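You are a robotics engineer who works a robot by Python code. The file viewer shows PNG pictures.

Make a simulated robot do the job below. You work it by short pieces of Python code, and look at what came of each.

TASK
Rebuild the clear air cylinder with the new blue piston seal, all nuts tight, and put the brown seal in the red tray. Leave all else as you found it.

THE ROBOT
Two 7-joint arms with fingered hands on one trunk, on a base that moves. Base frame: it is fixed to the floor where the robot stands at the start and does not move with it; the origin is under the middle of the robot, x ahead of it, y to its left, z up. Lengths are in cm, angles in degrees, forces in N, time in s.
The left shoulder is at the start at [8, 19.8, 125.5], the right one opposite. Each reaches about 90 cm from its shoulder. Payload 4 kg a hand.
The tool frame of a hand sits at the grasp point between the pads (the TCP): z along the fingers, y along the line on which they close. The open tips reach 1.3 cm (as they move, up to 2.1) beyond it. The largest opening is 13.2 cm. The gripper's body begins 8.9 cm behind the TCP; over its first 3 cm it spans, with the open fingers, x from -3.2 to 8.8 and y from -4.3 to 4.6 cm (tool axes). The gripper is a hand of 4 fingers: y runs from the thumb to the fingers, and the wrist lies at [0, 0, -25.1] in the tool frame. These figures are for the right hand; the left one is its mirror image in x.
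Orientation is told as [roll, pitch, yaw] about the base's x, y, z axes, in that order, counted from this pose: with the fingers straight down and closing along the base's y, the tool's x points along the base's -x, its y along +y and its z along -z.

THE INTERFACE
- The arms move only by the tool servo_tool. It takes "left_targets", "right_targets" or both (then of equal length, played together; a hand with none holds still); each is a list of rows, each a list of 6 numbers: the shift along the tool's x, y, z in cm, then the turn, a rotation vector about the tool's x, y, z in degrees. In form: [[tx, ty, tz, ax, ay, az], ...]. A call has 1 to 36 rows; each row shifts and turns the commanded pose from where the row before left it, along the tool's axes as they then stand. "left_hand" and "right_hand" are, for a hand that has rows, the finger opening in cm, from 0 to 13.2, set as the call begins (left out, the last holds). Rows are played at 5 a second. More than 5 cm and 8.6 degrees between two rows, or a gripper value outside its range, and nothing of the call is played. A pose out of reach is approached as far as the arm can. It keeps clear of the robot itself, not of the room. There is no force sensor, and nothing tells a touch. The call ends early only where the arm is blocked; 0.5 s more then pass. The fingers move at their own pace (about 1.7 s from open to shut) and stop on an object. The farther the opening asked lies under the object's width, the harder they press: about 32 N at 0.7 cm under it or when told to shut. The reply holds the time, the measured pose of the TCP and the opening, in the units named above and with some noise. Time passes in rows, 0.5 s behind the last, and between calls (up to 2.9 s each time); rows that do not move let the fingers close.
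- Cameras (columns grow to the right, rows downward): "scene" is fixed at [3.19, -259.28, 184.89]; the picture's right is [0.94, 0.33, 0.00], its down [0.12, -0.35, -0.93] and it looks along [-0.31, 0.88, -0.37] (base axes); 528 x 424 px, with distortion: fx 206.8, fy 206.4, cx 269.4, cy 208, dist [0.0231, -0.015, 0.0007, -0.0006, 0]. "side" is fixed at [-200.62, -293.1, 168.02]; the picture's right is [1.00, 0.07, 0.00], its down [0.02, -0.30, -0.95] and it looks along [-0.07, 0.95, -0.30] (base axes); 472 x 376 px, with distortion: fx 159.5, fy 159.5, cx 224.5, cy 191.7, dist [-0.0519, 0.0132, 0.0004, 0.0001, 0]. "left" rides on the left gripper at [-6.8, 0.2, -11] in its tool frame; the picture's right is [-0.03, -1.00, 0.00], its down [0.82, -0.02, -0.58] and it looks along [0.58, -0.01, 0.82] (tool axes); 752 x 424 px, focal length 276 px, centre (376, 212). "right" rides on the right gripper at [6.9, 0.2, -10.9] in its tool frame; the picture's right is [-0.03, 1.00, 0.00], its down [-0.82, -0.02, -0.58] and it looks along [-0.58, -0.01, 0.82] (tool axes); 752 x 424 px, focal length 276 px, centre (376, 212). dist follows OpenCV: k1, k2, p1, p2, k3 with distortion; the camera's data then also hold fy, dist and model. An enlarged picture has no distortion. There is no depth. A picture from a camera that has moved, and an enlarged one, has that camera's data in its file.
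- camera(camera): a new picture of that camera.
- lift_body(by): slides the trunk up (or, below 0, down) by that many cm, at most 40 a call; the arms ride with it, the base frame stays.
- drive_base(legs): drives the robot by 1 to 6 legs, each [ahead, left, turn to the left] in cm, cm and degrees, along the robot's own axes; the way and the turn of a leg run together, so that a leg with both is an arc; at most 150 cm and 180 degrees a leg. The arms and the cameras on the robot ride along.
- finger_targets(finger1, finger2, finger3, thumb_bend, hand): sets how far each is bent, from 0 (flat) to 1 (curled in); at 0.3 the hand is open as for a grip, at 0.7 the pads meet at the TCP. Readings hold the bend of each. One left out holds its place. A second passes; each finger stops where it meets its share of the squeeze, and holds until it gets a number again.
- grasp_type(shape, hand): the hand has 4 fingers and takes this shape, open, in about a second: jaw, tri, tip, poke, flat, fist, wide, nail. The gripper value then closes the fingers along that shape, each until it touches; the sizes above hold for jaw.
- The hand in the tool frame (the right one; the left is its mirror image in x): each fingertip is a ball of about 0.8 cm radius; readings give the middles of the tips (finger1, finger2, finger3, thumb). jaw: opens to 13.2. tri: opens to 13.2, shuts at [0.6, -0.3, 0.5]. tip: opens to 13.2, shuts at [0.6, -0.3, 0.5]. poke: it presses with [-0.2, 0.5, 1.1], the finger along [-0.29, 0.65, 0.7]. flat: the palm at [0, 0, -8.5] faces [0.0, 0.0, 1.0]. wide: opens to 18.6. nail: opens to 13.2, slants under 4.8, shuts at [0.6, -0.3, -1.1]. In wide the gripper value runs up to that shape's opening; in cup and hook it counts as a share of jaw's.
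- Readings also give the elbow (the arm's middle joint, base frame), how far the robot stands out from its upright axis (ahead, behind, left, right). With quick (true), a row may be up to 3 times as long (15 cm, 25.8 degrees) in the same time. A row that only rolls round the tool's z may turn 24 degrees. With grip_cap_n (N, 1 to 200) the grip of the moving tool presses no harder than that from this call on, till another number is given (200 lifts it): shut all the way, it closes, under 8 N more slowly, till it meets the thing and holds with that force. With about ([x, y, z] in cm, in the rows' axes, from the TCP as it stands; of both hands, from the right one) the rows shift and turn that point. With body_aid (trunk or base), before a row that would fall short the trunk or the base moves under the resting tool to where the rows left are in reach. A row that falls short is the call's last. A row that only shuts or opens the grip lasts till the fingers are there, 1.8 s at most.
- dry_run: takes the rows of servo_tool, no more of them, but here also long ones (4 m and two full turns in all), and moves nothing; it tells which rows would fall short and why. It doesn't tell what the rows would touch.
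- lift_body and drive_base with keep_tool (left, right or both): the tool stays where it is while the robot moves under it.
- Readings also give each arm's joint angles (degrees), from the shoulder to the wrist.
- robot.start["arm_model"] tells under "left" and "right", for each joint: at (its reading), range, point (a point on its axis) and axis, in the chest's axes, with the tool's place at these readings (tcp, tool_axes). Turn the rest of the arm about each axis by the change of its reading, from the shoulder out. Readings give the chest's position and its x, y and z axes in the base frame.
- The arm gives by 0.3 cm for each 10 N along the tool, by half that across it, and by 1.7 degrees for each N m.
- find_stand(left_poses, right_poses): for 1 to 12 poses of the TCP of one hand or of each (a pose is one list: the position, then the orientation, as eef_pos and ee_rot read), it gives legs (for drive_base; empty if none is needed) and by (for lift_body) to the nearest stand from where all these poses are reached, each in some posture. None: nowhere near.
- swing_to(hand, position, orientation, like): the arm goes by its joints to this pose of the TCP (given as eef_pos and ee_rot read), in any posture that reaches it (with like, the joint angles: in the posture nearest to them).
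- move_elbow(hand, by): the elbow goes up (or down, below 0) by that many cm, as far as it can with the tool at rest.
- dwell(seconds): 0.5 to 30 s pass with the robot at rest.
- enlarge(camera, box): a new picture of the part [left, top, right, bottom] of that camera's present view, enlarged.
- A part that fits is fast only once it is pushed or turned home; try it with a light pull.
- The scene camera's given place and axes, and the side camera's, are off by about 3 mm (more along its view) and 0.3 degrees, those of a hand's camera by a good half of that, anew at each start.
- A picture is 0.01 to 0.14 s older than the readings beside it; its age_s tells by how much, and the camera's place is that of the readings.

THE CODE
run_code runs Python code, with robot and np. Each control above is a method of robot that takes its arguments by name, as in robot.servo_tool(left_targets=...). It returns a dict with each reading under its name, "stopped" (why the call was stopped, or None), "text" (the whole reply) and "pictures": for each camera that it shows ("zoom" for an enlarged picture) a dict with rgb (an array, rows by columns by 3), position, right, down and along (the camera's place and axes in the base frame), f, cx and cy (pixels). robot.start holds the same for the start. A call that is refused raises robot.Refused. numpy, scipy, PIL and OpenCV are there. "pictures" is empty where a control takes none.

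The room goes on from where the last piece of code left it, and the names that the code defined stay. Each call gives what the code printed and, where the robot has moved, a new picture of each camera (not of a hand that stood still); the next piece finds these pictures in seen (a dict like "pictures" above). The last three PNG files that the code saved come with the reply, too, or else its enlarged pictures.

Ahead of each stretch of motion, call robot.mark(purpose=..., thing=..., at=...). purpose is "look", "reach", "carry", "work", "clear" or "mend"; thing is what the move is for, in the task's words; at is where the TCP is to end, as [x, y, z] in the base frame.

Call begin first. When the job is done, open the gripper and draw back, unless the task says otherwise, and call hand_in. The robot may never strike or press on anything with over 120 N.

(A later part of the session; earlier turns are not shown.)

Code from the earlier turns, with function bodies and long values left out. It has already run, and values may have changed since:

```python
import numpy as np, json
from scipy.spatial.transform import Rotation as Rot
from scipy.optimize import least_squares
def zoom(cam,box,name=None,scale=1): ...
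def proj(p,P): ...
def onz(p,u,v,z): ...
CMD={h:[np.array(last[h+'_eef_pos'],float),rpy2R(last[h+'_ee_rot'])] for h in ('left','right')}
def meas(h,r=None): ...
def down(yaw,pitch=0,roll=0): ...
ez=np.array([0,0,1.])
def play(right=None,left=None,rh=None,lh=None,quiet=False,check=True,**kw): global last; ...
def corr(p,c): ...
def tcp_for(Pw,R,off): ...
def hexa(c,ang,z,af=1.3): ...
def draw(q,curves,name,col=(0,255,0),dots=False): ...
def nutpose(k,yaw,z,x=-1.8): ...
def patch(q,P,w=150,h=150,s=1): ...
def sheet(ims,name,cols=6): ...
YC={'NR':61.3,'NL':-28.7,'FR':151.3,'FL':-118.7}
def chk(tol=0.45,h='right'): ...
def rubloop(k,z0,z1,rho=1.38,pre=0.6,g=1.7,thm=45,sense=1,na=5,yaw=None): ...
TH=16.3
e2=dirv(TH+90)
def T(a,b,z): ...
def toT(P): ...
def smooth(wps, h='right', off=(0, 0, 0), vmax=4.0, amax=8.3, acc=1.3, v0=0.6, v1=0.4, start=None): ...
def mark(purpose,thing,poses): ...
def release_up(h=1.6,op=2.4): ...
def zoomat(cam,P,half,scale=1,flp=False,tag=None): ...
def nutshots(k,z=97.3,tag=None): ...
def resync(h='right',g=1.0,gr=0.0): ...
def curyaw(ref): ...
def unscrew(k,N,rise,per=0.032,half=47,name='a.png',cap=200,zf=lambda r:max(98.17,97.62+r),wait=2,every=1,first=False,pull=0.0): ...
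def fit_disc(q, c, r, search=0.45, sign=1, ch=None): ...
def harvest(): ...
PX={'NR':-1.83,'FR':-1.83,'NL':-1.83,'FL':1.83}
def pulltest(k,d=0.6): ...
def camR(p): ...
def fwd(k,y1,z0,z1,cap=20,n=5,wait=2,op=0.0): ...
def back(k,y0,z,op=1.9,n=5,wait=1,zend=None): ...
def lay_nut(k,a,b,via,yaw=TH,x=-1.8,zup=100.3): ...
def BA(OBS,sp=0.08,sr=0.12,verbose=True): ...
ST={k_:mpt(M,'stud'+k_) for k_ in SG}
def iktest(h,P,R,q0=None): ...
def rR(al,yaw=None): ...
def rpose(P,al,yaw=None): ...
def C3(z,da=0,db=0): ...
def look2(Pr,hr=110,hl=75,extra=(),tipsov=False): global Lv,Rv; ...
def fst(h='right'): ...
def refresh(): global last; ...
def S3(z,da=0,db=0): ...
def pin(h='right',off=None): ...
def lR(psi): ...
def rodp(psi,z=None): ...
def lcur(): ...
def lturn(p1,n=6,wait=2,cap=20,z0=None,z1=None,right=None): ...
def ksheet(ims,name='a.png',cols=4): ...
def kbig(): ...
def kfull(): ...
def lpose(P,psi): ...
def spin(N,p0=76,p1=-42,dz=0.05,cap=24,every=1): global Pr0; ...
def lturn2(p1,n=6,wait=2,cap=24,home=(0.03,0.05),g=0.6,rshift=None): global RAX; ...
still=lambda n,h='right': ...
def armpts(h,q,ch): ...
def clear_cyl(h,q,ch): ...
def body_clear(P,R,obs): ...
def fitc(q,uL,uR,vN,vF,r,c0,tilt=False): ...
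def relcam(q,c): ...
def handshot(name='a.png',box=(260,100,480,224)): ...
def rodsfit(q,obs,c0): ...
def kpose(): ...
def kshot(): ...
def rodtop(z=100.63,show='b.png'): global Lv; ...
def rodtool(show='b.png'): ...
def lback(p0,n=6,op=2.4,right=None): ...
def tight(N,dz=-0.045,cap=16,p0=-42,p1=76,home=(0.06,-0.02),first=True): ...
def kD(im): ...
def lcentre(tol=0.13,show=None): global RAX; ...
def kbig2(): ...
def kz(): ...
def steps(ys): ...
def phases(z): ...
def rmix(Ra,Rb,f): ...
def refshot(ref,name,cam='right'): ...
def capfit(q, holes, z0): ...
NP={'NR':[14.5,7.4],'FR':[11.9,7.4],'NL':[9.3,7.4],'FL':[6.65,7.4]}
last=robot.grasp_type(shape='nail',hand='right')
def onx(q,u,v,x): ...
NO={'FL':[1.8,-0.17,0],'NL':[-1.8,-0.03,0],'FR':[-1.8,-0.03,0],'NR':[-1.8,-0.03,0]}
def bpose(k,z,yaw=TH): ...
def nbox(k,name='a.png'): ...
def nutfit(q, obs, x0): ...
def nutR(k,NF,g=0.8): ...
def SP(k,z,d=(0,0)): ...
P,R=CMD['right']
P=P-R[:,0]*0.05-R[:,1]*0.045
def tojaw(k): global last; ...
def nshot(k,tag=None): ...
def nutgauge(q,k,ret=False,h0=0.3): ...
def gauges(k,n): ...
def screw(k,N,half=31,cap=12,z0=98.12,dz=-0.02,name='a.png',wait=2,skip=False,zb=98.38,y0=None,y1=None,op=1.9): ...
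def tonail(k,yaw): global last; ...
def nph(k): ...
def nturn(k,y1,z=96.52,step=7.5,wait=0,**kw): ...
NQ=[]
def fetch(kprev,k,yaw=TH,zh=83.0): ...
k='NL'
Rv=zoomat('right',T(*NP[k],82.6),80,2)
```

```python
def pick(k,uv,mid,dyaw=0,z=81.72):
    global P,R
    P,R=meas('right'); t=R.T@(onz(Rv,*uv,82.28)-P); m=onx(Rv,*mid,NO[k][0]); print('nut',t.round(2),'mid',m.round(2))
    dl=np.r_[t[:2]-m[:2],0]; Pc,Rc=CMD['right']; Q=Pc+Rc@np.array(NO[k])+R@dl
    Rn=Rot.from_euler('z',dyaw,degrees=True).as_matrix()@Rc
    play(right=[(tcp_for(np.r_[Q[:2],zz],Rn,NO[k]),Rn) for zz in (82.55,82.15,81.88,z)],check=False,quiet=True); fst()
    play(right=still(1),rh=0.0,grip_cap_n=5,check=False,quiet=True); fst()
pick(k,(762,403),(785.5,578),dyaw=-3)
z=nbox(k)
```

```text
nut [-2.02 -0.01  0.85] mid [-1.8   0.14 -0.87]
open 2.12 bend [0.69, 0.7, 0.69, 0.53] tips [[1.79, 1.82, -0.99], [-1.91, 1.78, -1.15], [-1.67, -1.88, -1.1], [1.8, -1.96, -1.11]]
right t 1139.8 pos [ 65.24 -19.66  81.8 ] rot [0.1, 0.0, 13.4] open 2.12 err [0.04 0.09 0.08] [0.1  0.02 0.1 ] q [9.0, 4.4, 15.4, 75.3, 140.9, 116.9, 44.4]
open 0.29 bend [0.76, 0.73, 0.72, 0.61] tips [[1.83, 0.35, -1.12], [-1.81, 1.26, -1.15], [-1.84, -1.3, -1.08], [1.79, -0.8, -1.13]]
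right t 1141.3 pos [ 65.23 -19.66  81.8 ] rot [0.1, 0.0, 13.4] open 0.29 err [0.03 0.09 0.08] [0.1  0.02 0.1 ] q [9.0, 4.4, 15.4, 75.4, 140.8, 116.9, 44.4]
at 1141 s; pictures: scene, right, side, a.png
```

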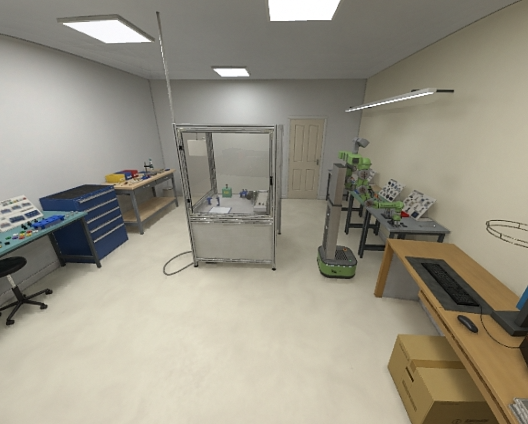

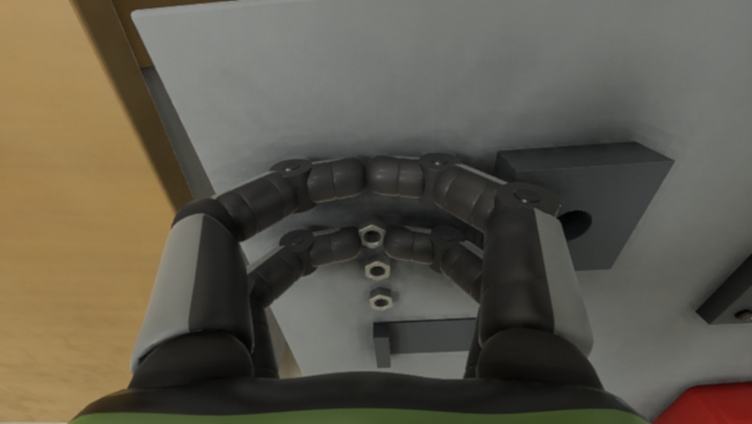

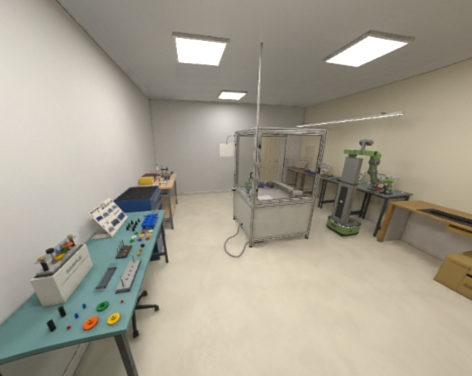

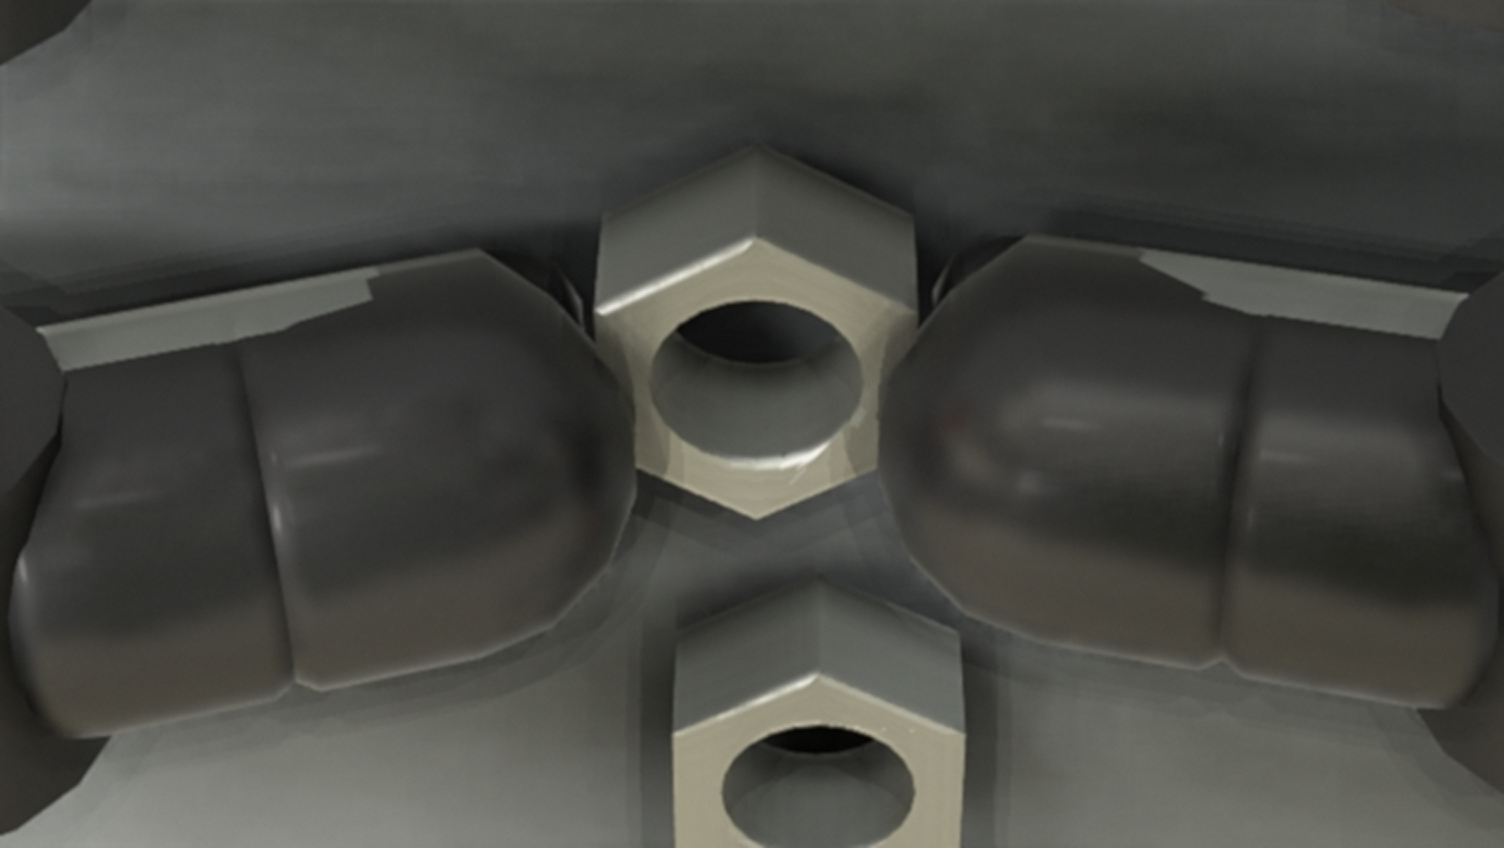

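```python
def liftnut(k):
    P,R=CMD['right']
    robot.mark(purpose='carry',thing='nut',at=[round(float(v),2) for v in nutpose(k,YC[k],97.4,PX[k])[0]])
    play(right=[(P+ez*d,R) for d in (0.5,1.3,2.1,2.9)],check=False,quiet=True); fst()
    return nbox(k)
z=liftnut(k)
```

```text
open 0.24 bend [0.76, 0.73, 0.73, 0.61] tips [[1.83, 0.35, -1.12], [-1.81, 1.26, -1.15], [-1.78, -1.22, -1.12], [1.79, -0.8, -1.13]]
right t 1142.5 pos [ 65.14 -19.61  84.71] rot [0.1, -0.1, 13.4] open 0.24 err [-0.06  0.14  0.09] [ 0.12 -0.07  0.1 ] q [9.0, 2.5, 19.3, 78.3, 136.6, 124.2, 40.2]
at 1143 s; pictures: scene, right, side, a.png
```

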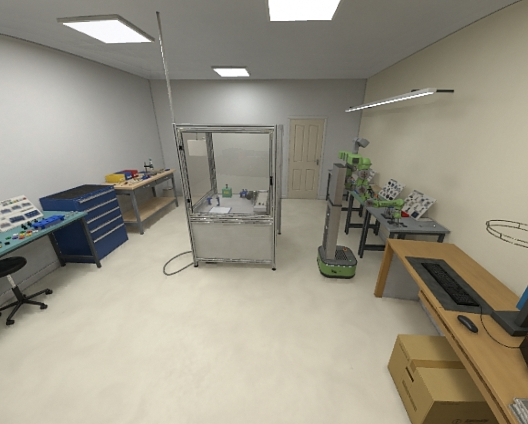

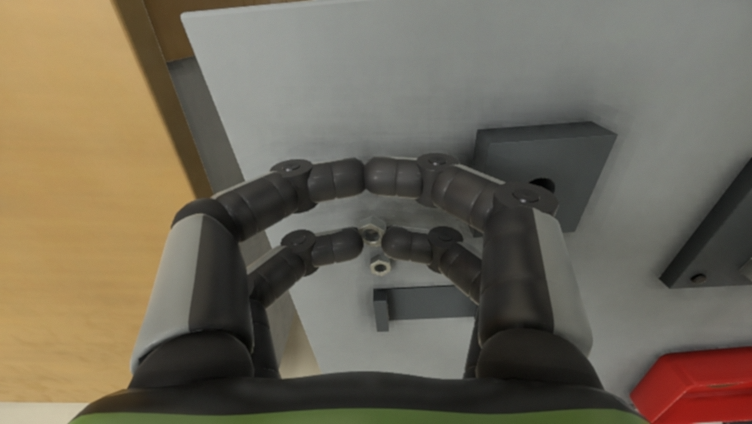

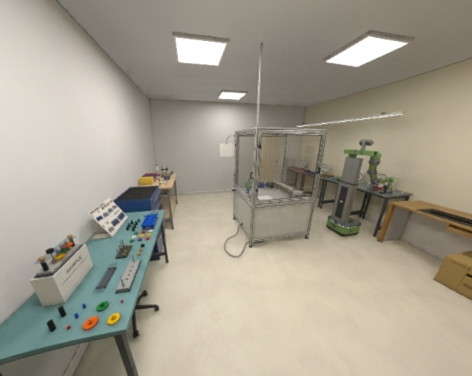

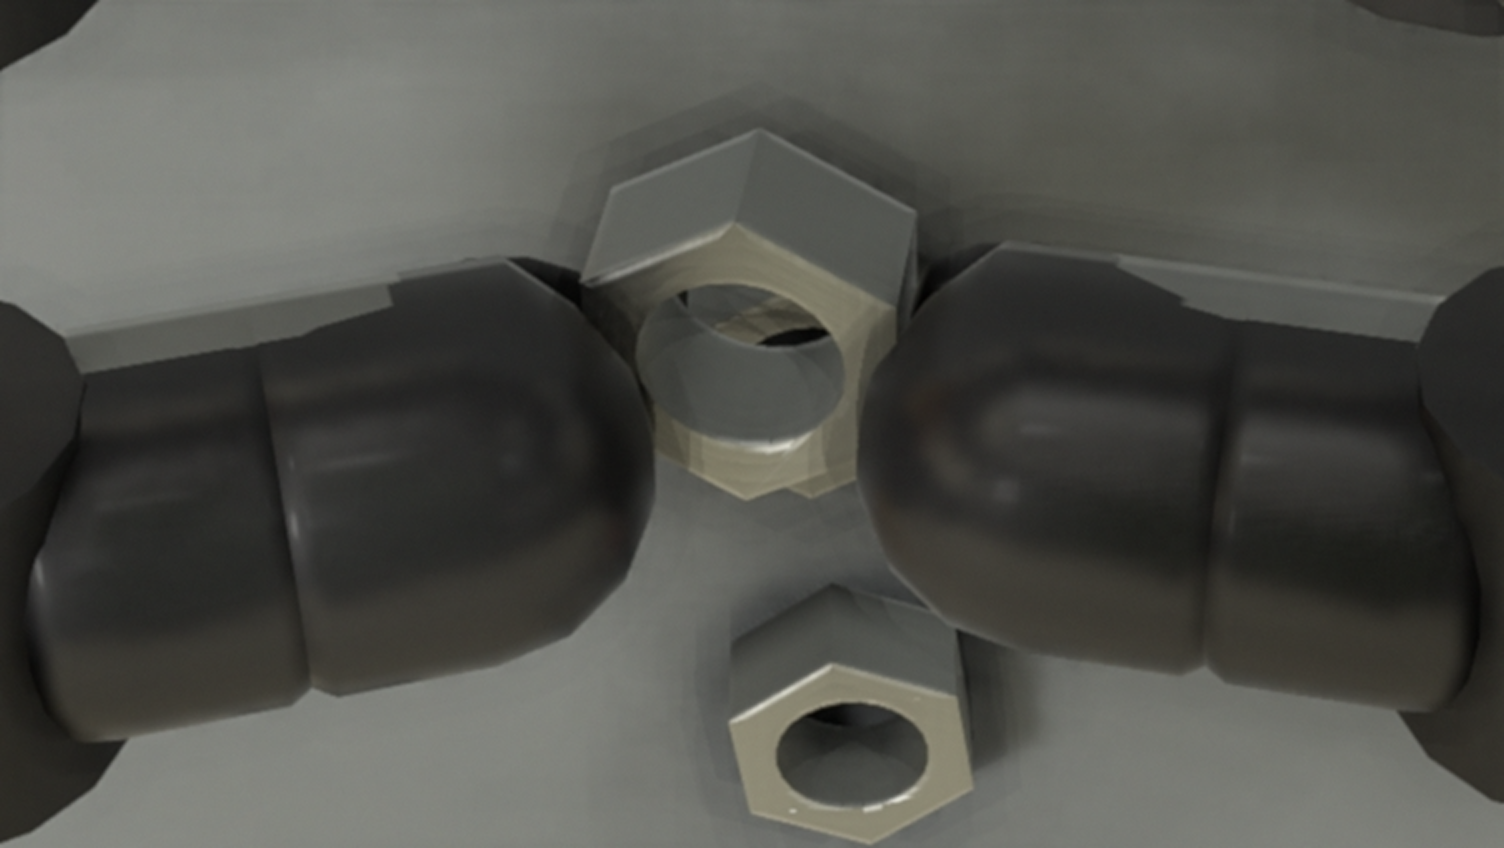

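```python
NF=nutfit(z,[(0,'top',735,222),(3,'top',746,500),(5,'top',582,284),(1,'top',896,307),(0,'bot',759,128),(5,'bot',611,188),(1,'bot',916,210)],[-1.8,0,0.4])
z2=nbox(k,'a.png')
Lv=zoomat('left',meas('right')[0]+meas('right')[1]@NF[:3],63,2,True); draw(Lv,[],'b.png')
```

```text
bottom centre [-1.51 -0.17  0.18] tilt [-8.5  0.9  0.2] rms 1.1
at 1143 s; pictures: a.png, b.png
```

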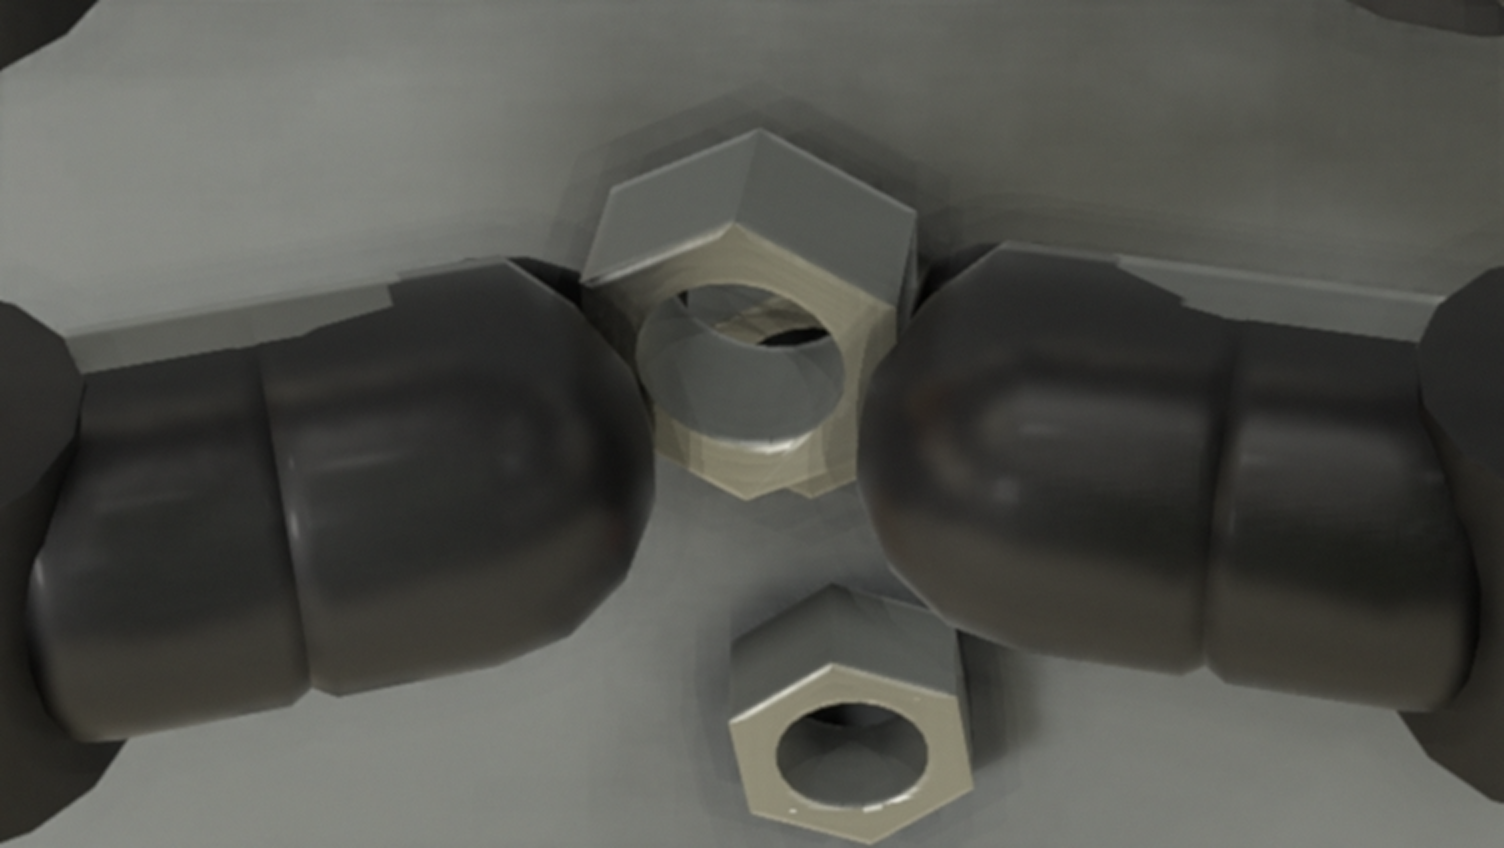

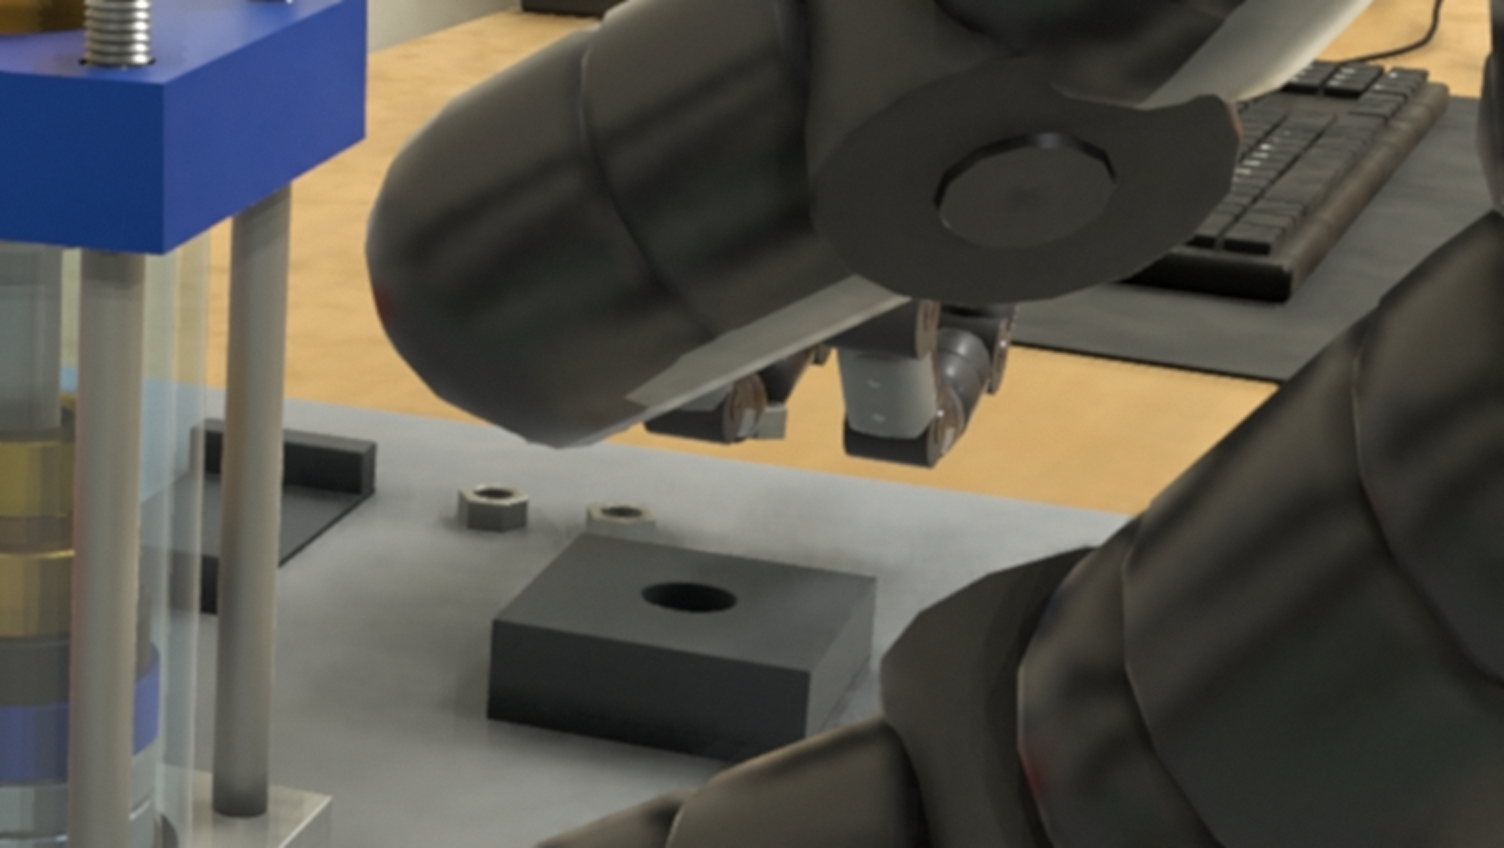

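```python
last=robot.dwell(seconds=1.5); fst()
z2=nbox(k,'a.png')
```

```text
open 0.24 bend [0.76, 0.73, 0.73, 0.61] tips [[1.83, 0.35, -1.12], [-1.81, 1.26, -1.15], [-1.78, -1.22, -1.12], [1.79, -0.8, -1.13]]
right t 1144.0 pos [ 65.18 -19.77  84.66] rot [0.1, 0.0, 13.4] open 0.24 err [-0.02 -0.02  0.04] [0.1  0.02 0.1 ] q [9.1, 2.6, 19.3, 78.1, 136.6, 124.4, 40.0]
at 1144 s; pictures: scene, side, a.png
```

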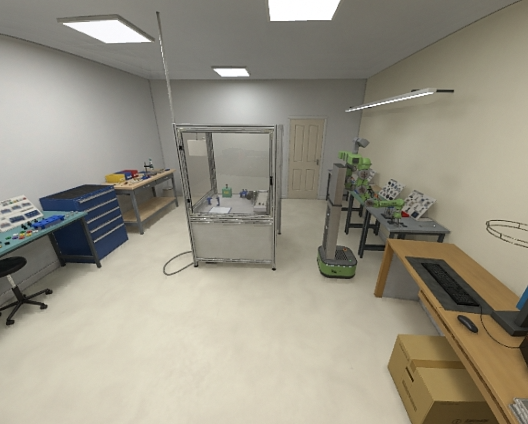

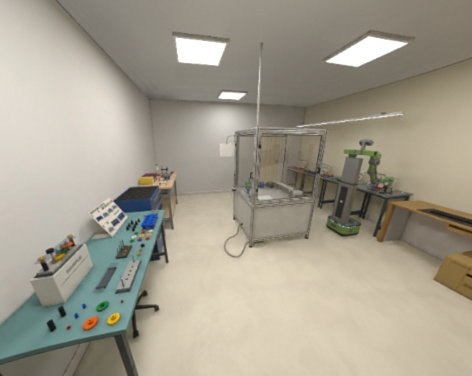

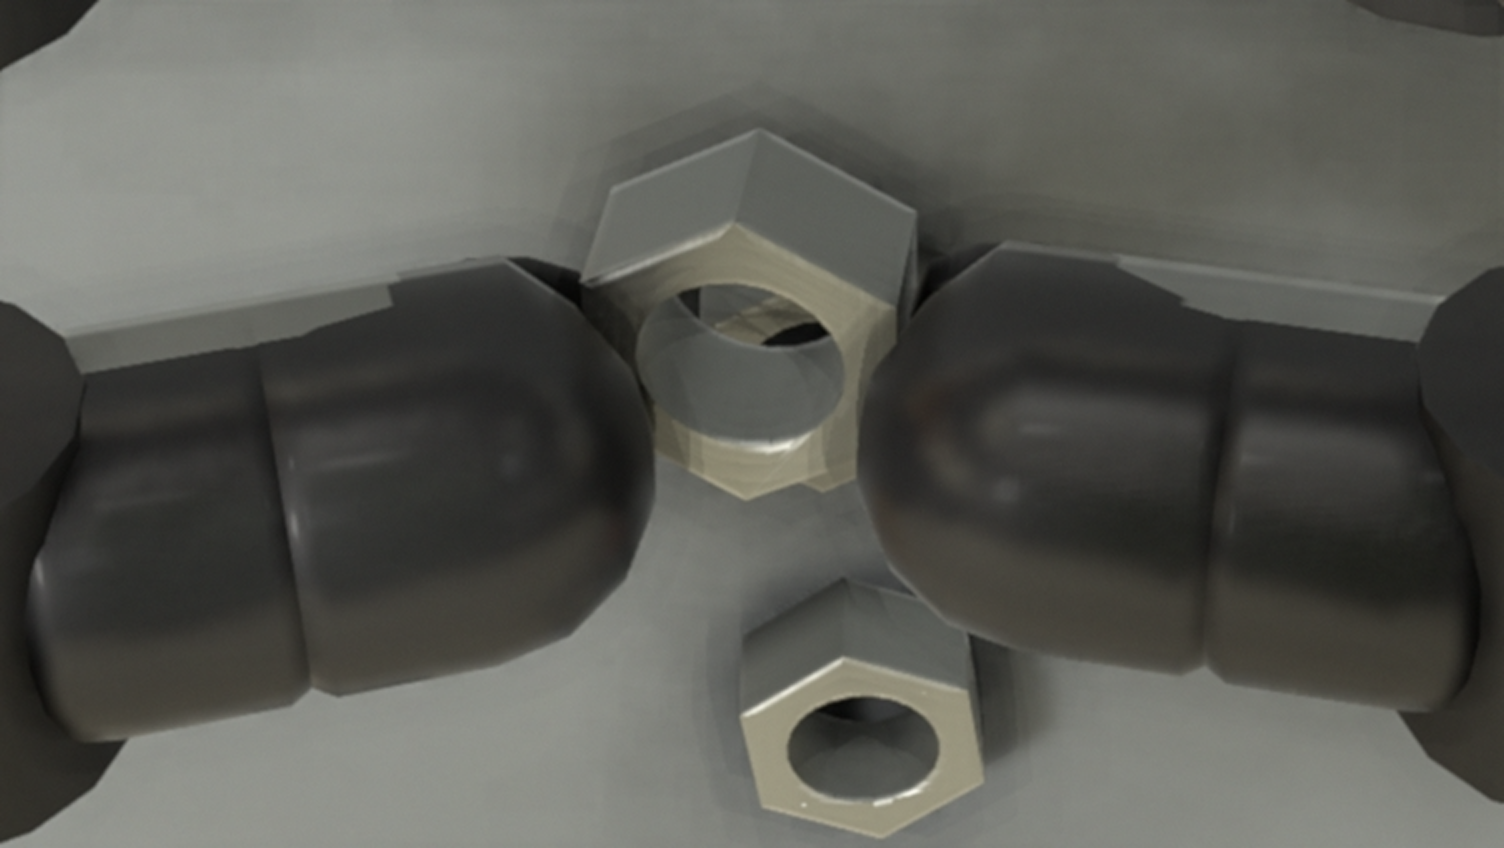

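```python
NF[:3]=[-1.7,-0.17,0.42]
def carrynut(k,NF,g=0.85,amax=10,zend=98.4):
    RN=nutR(k,NF,g); R0=CMD['right'][1]; q0=toT(CMD['right'][0]+R0@NF[:3]); s=toT(SP(k,0))
    # turn by yaw (may exceed 180), blend the small tilt in
    y0=curyaw(TH); Rt=down(YC[k]).T@RN
    Rf=lambda f:down(y0+(YC[k]-y0)*f)@rmix(np.eye(3),Rt,f)
    wp=[(T(q0[0],9,91),Rf(.14)),(T(q0[0]*.5+s[0]*.5,20,102.0),Rf(.6)),(T(s[0],s[1]-5,103.2),Rf(.93)),(SP(k,101.6,(0,-0.1)),RN),(SP(k,zend),RN)]
    pr=smooth(wp,off=NF[:3],amax=amax,vmax=3.6)
    print([tuple(toT(P).round(1).tolist()) for P,R in pr])
    play(right=pr,quick=True,quiet=True); fst()
    z=nbox(k)
    Lv=zoomat('left',SP(k,98),63,2,True); draw(Lv,[np.array([SP(k,96.4),SP(k,100)])],'b.png'); return z,Lv
z,Lv=carrynut(k,NF)
```

```text
[(7.6, 7.6, 85.8), (7.6, 8.2, 88.0), (7.6, 9.3, 91.1), (7.7, 11.0, 94.1), (7.8, 13.0, 96.8), (8.0, 15.4, 99.2), (8.2, 18.1, 101.3), (8.4, 21.3, 102.5), (8.6, 24.7, 103.0), (8.9, 28.1, 103.3), (9.1, 31.5, 103.5), (9.2, 34.8, 103.5), (9.2, 37.6, 102.7), (9.3, 38.4, 101.0), (9.3, 38.5, 99.5), (9.3, 38.5, 98.8)]
open 0.23 bend [0.76, 0.73, 0.73, 0.61] tips [[1.83, 0.35, -1.12], [-1.78, 1.07, -1.15], [-1.78, -1.22, -1.12], [1.79, -0.8, -1.13]]
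right t 1148.2 pos [58.19 10.63 98.82] rot [-7.3, -0.8, -28.7] open 0.23 err [0.1  0.12 0.05] [-0.1   0.05 -0.05] q [-31.5, 20.5, 34.3, 54.8, 108.9, 157.6, 96.8]
at 1148 s; pictures: scene, right, side, a.png, b.png
```

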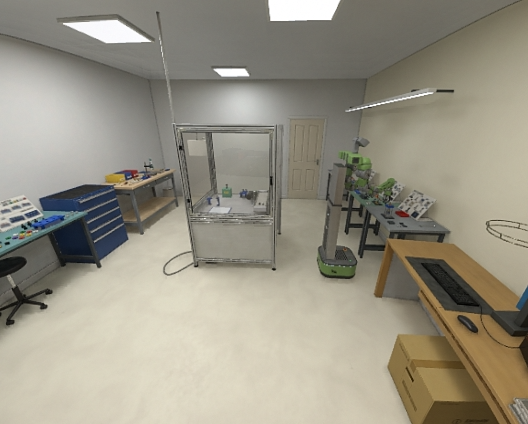

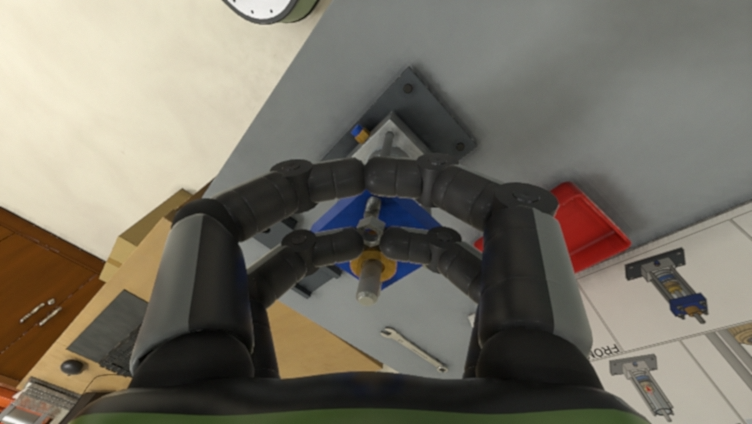

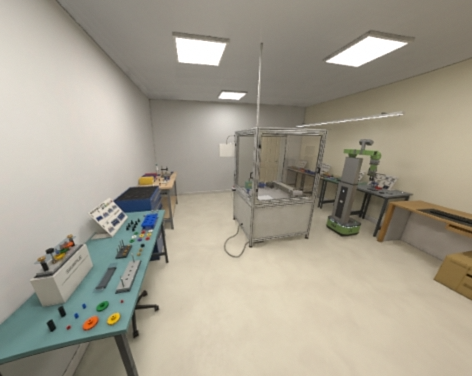

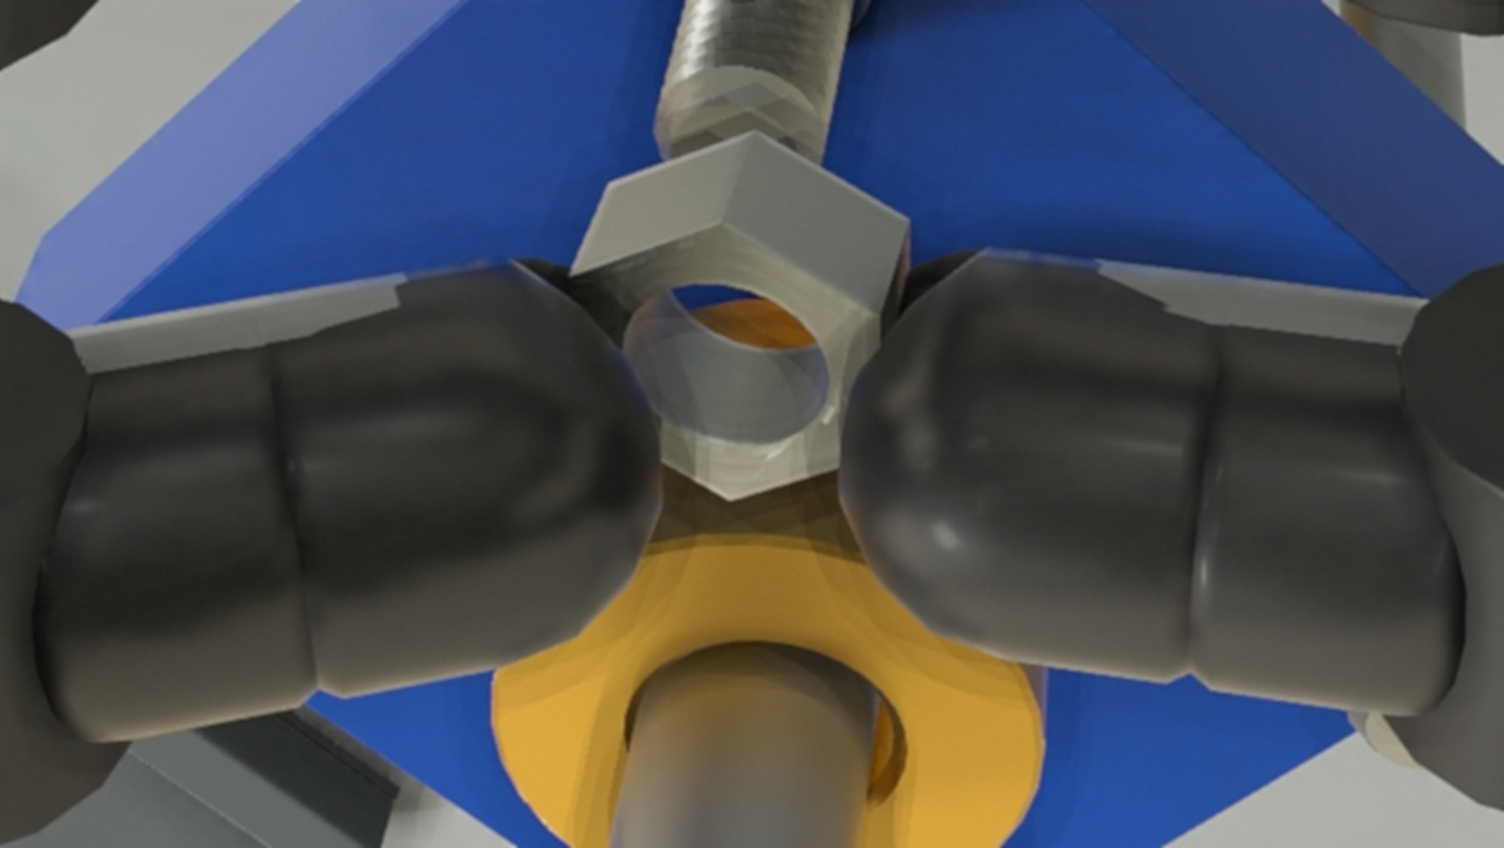

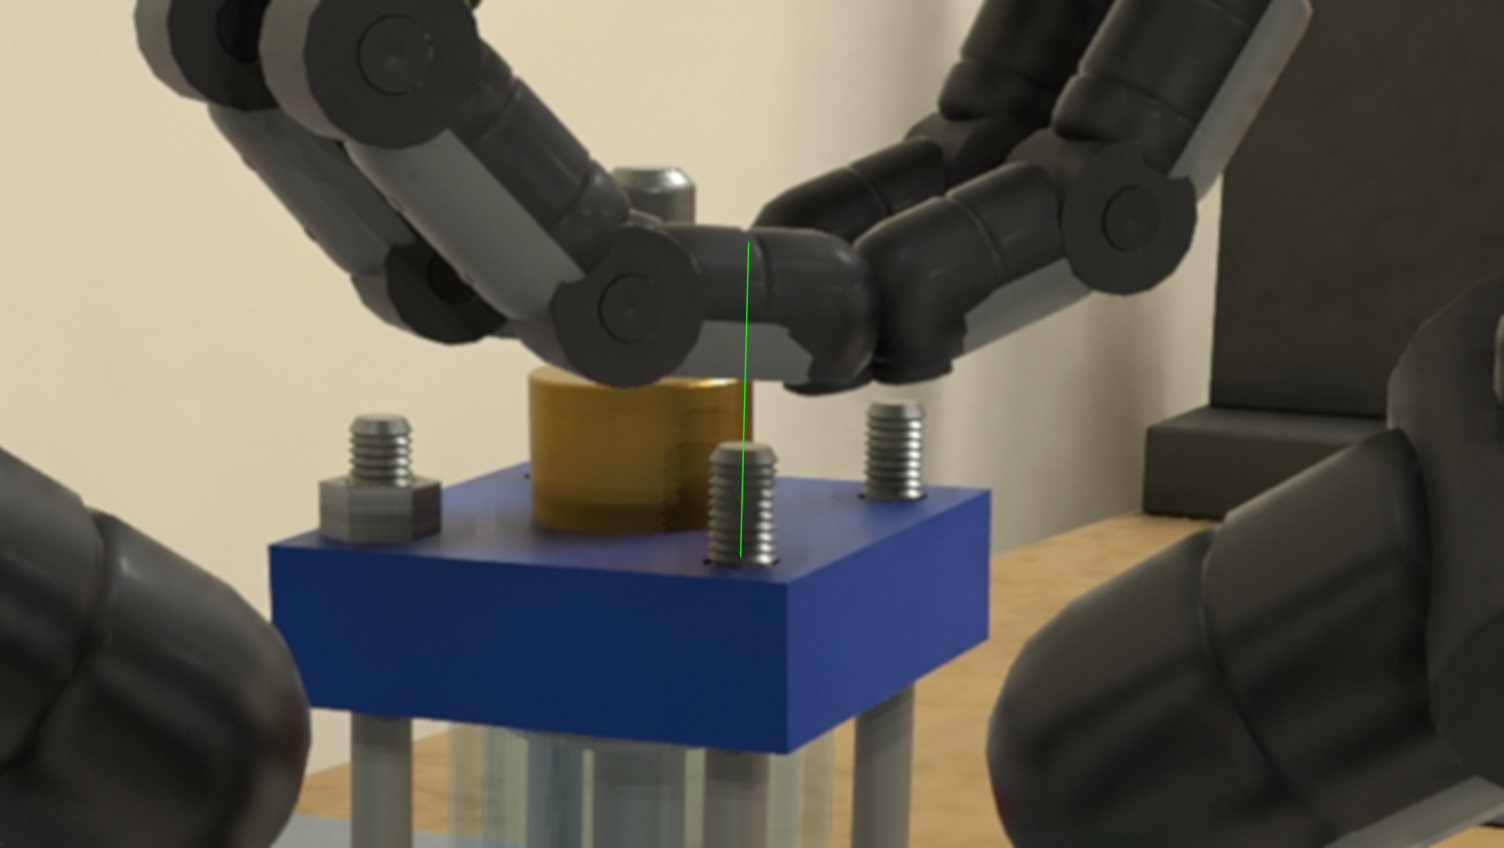

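```python
import inspect
k='NL'
z=nbox(k,'a.png')
obs=[(0,'top',721,221),(3,'top',731,500),(5,'top',571,274),(1,'top',880,316),(0,'bot',755,131),(5,'bot',609,183),(1,'bot',910,219)]
NF2=nutfit(z,obs,[-1.8,0,0.4])
P,R=meas('right')
print('nut bottom world', P+R@NF2[:3], 'stud',ST[k])
print(R.T@(np.r_[ST[k][:2],97.75]-P))
print(onz(z,742,160,97.75), R.T@(onz(z,742,160,97.75)-P))
print(last['right_fingertips'])
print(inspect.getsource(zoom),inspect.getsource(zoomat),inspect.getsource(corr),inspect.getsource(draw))
```

```text
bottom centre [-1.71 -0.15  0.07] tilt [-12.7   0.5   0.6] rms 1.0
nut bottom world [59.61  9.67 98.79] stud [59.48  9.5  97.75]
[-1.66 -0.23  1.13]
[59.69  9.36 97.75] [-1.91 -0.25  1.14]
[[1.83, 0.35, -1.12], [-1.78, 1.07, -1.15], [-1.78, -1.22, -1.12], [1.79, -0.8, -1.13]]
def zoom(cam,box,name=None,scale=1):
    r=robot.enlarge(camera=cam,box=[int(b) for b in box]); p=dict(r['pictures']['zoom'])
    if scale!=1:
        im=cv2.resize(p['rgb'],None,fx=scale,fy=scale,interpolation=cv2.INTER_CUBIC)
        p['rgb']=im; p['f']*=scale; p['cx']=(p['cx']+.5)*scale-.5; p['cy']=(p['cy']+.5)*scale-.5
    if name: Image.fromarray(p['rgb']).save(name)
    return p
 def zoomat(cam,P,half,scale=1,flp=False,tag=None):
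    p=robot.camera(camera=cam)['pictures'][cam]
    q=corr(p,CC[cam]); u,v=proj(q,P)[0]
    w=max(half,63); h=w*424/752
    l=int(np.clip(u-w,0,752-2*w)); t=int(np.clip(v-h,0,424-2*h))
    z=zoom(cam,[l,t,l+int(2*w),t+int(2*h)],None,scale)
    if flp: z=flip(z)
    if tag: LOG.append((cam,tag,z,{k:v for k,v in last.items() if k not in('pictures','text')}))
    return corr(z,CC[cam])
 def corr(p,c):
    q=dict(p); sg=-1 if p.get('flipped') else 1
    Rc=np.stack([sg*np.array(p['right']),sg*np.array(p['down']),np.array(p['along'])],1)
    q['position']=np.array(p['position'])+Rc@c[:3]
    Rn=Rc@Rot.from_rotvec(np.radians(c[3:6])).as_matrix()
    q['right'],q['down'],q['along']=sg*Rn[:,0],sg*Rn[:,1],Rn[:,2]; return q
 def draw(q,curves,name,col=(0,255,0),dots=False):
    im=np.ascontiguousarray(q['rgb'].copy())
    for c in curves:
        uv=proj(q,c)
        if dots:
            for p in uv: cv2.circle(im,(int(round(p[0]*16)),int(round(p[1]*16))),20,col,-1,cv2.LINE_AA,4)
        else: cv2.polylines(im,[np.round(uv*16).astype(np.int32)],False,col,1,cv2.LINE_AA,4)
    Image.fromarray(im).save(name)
at 1148 s; pictures: a.png
```

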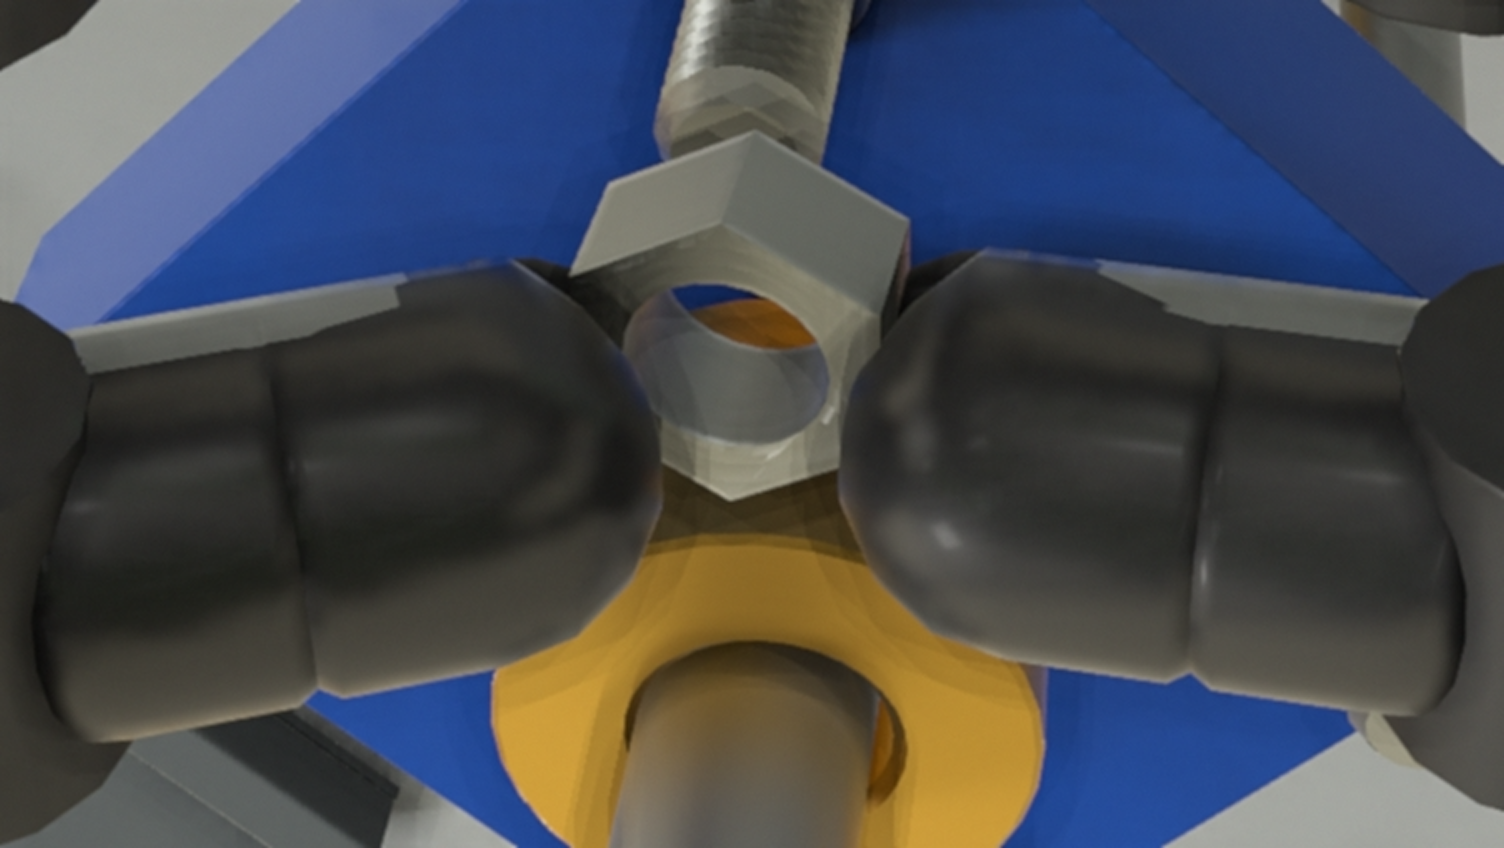

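```python
def nutfitz(q,obs,zb=0.42):
    P,R=meas('right')
    def pts(x):
        Rn=Rot.from_rotvec(np.radians(x[2:5])).as_matrix(); o=[]
        for i,s,u,v in obs:
            a=np.radians(60*i); o.append(np.r_[x[:2],zb]+x[5]*(Rn@np.array([0.7506*np.cos(a),0.7506*np.sin(a),-0.62 if s=='top' else 0])))
        return P+np.array(o)@R.T
    s=least_squares(lambda x:(proj(q,pts(x))-np.array([o[2:] for o in obs])).ravel(),np.r_[-1.8,0,0,0,0,1])
    print(s.x.round(2),'rms',np.sqrt(np.mean(s.fun**2)).round(1)); return s.x
x=nutfitz(z,obs)
P,R=meas('right')
Nw=P+R@np.r_[x[:2],0.42]; Sw=onz(z,742,160,97.75)
print(Nw,Sw,'d tool',down(YC[k]).T@(Sw-Nw))
ax=R@Rot.from_rotvec(np.radians(x[2:5])).as_matrix()[:,2]; print('axis in level frame',np.degrees(down(YC[k]).T@ax))
# stud circle
th=np.linspace(0,2*np.pi,60)
cs=[np.array([Sw+np.array([r*np.cos(t),r*np.sin(t),dz]) for t in th]) for r,dz in ((0.4,-0.1),(0.33,0),(0.4,-1.4))]
draw(z,cs,'a.png')
```

```text
[ -1.99  -0.16 -12.67   0.47   0.56   1.03] rms 1.0
[59.83  9.48 98.45] [59.69  9.36 97.75] d tool [ 0.07 -0.18  0.7 ]
axis in level frame [-0.39  5.36 57.04]
at 1148 s; pictures: a.png
```

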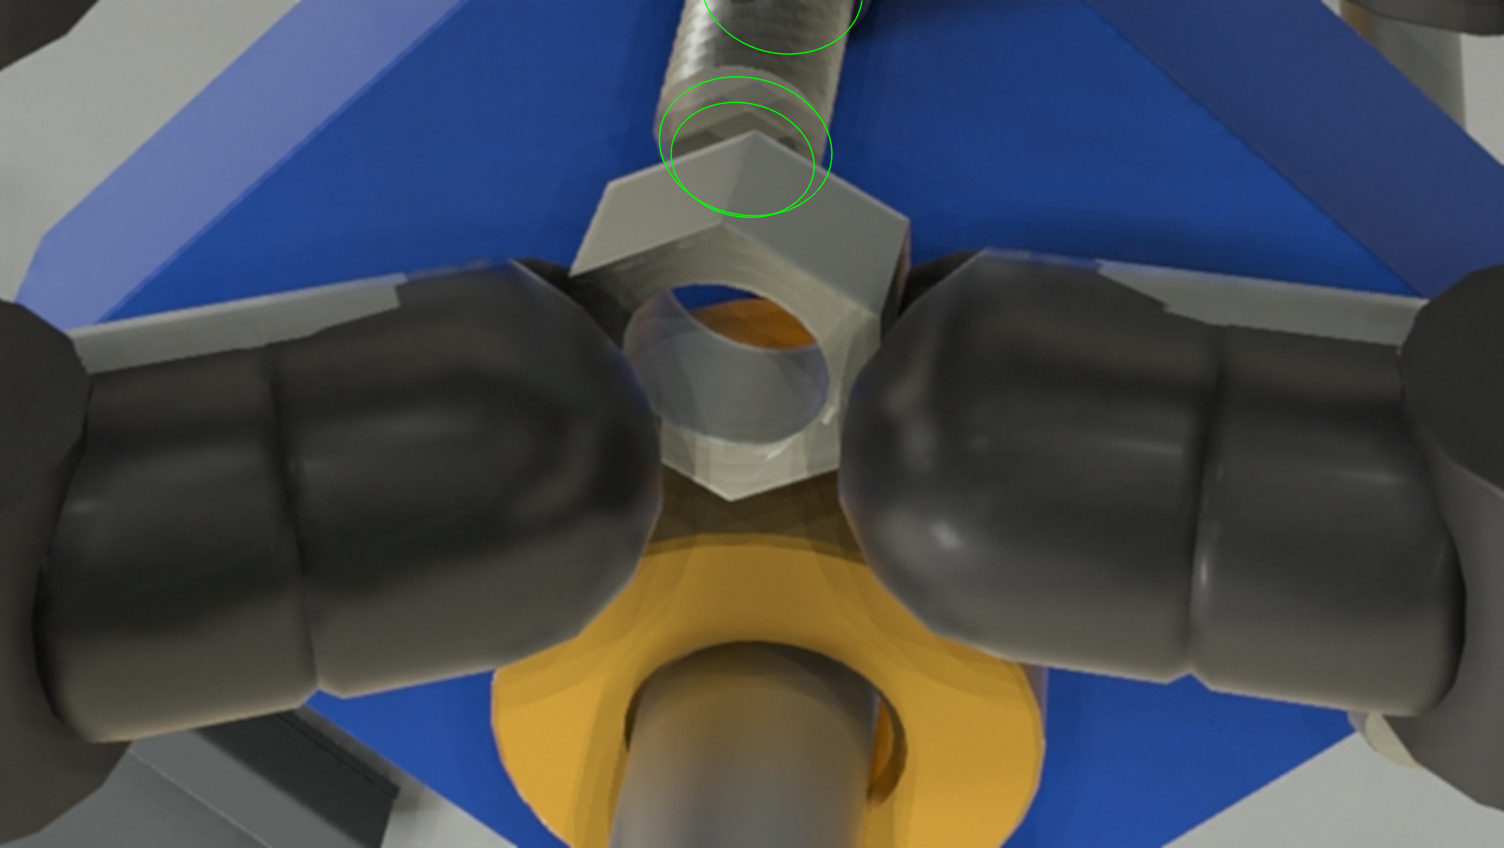

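```python
NF=np.r_[-1.71,-0.15,0.07,-12.7,0.5,0]
Pc,Rc=CMD['right']; Q=Pc+Rc@NF[:3]; print(Q)
Dl=down(YC[k])
Rn=Dl@Rot.from_rotvec(np.radians([11.0,-0.3,0])).as_matrix()
print(np.degrees(Rot.from_matrix(Rc.T@Rn).as_rotvec()), np.degrees(Dl.T@Rn@Rot.from_rotvec(np.radians(NF[3:])).as_matrix()[:,2]))
Q1=Q+Dl@np.array([-0.03,-0.23,0]); 
robot.mark(purpose='carry',thing='nut',at=[round(float(v),2) for v in tcp_for(np.r_[Q1[:2],97.05],Rn,NF[:3])])
ps=[(tcp_for(Q+(Q1-Q)*f-ez*d,rmix(Rc,Rn,f),NF[:3]),rmix(Rc,Rn,f)) for f,d in ((.4,.15),(.8,.4),(1,.62),(1,.75))]
play(right=ps,check=False,quiet=True); fst()
z=nbox(k); P,R=meas('right'); print(P+R@NF[:3])
```

```text
[59.51  9.56 98.74]
[ 3.81  0.5  -0.06] [ 0.2   1.7  57.27]
open 0.23 bend [0.76, 0.73, 0.73, 0.61] tips [[1.83, 0.35, -1.12], [-1.78, 1.07, -1.15], [-1.78, -1.22, -1.12], [1.79, -0.8, -1.13]]
right t 1149.4 pos [58.06 10.28 98.2 ] rot [-11.0, -0.3, -28.7] open 0.23 err [ 0.05 -0.02  0.17] [-0.   -0.   -0.03] q [-31.6, 22.8, 34.7, 47.7, 109.9, 155.9, 98.3]
[59.48  9.32 98.17]
at 1149 s; pictures: scene, right, side, a.png
```

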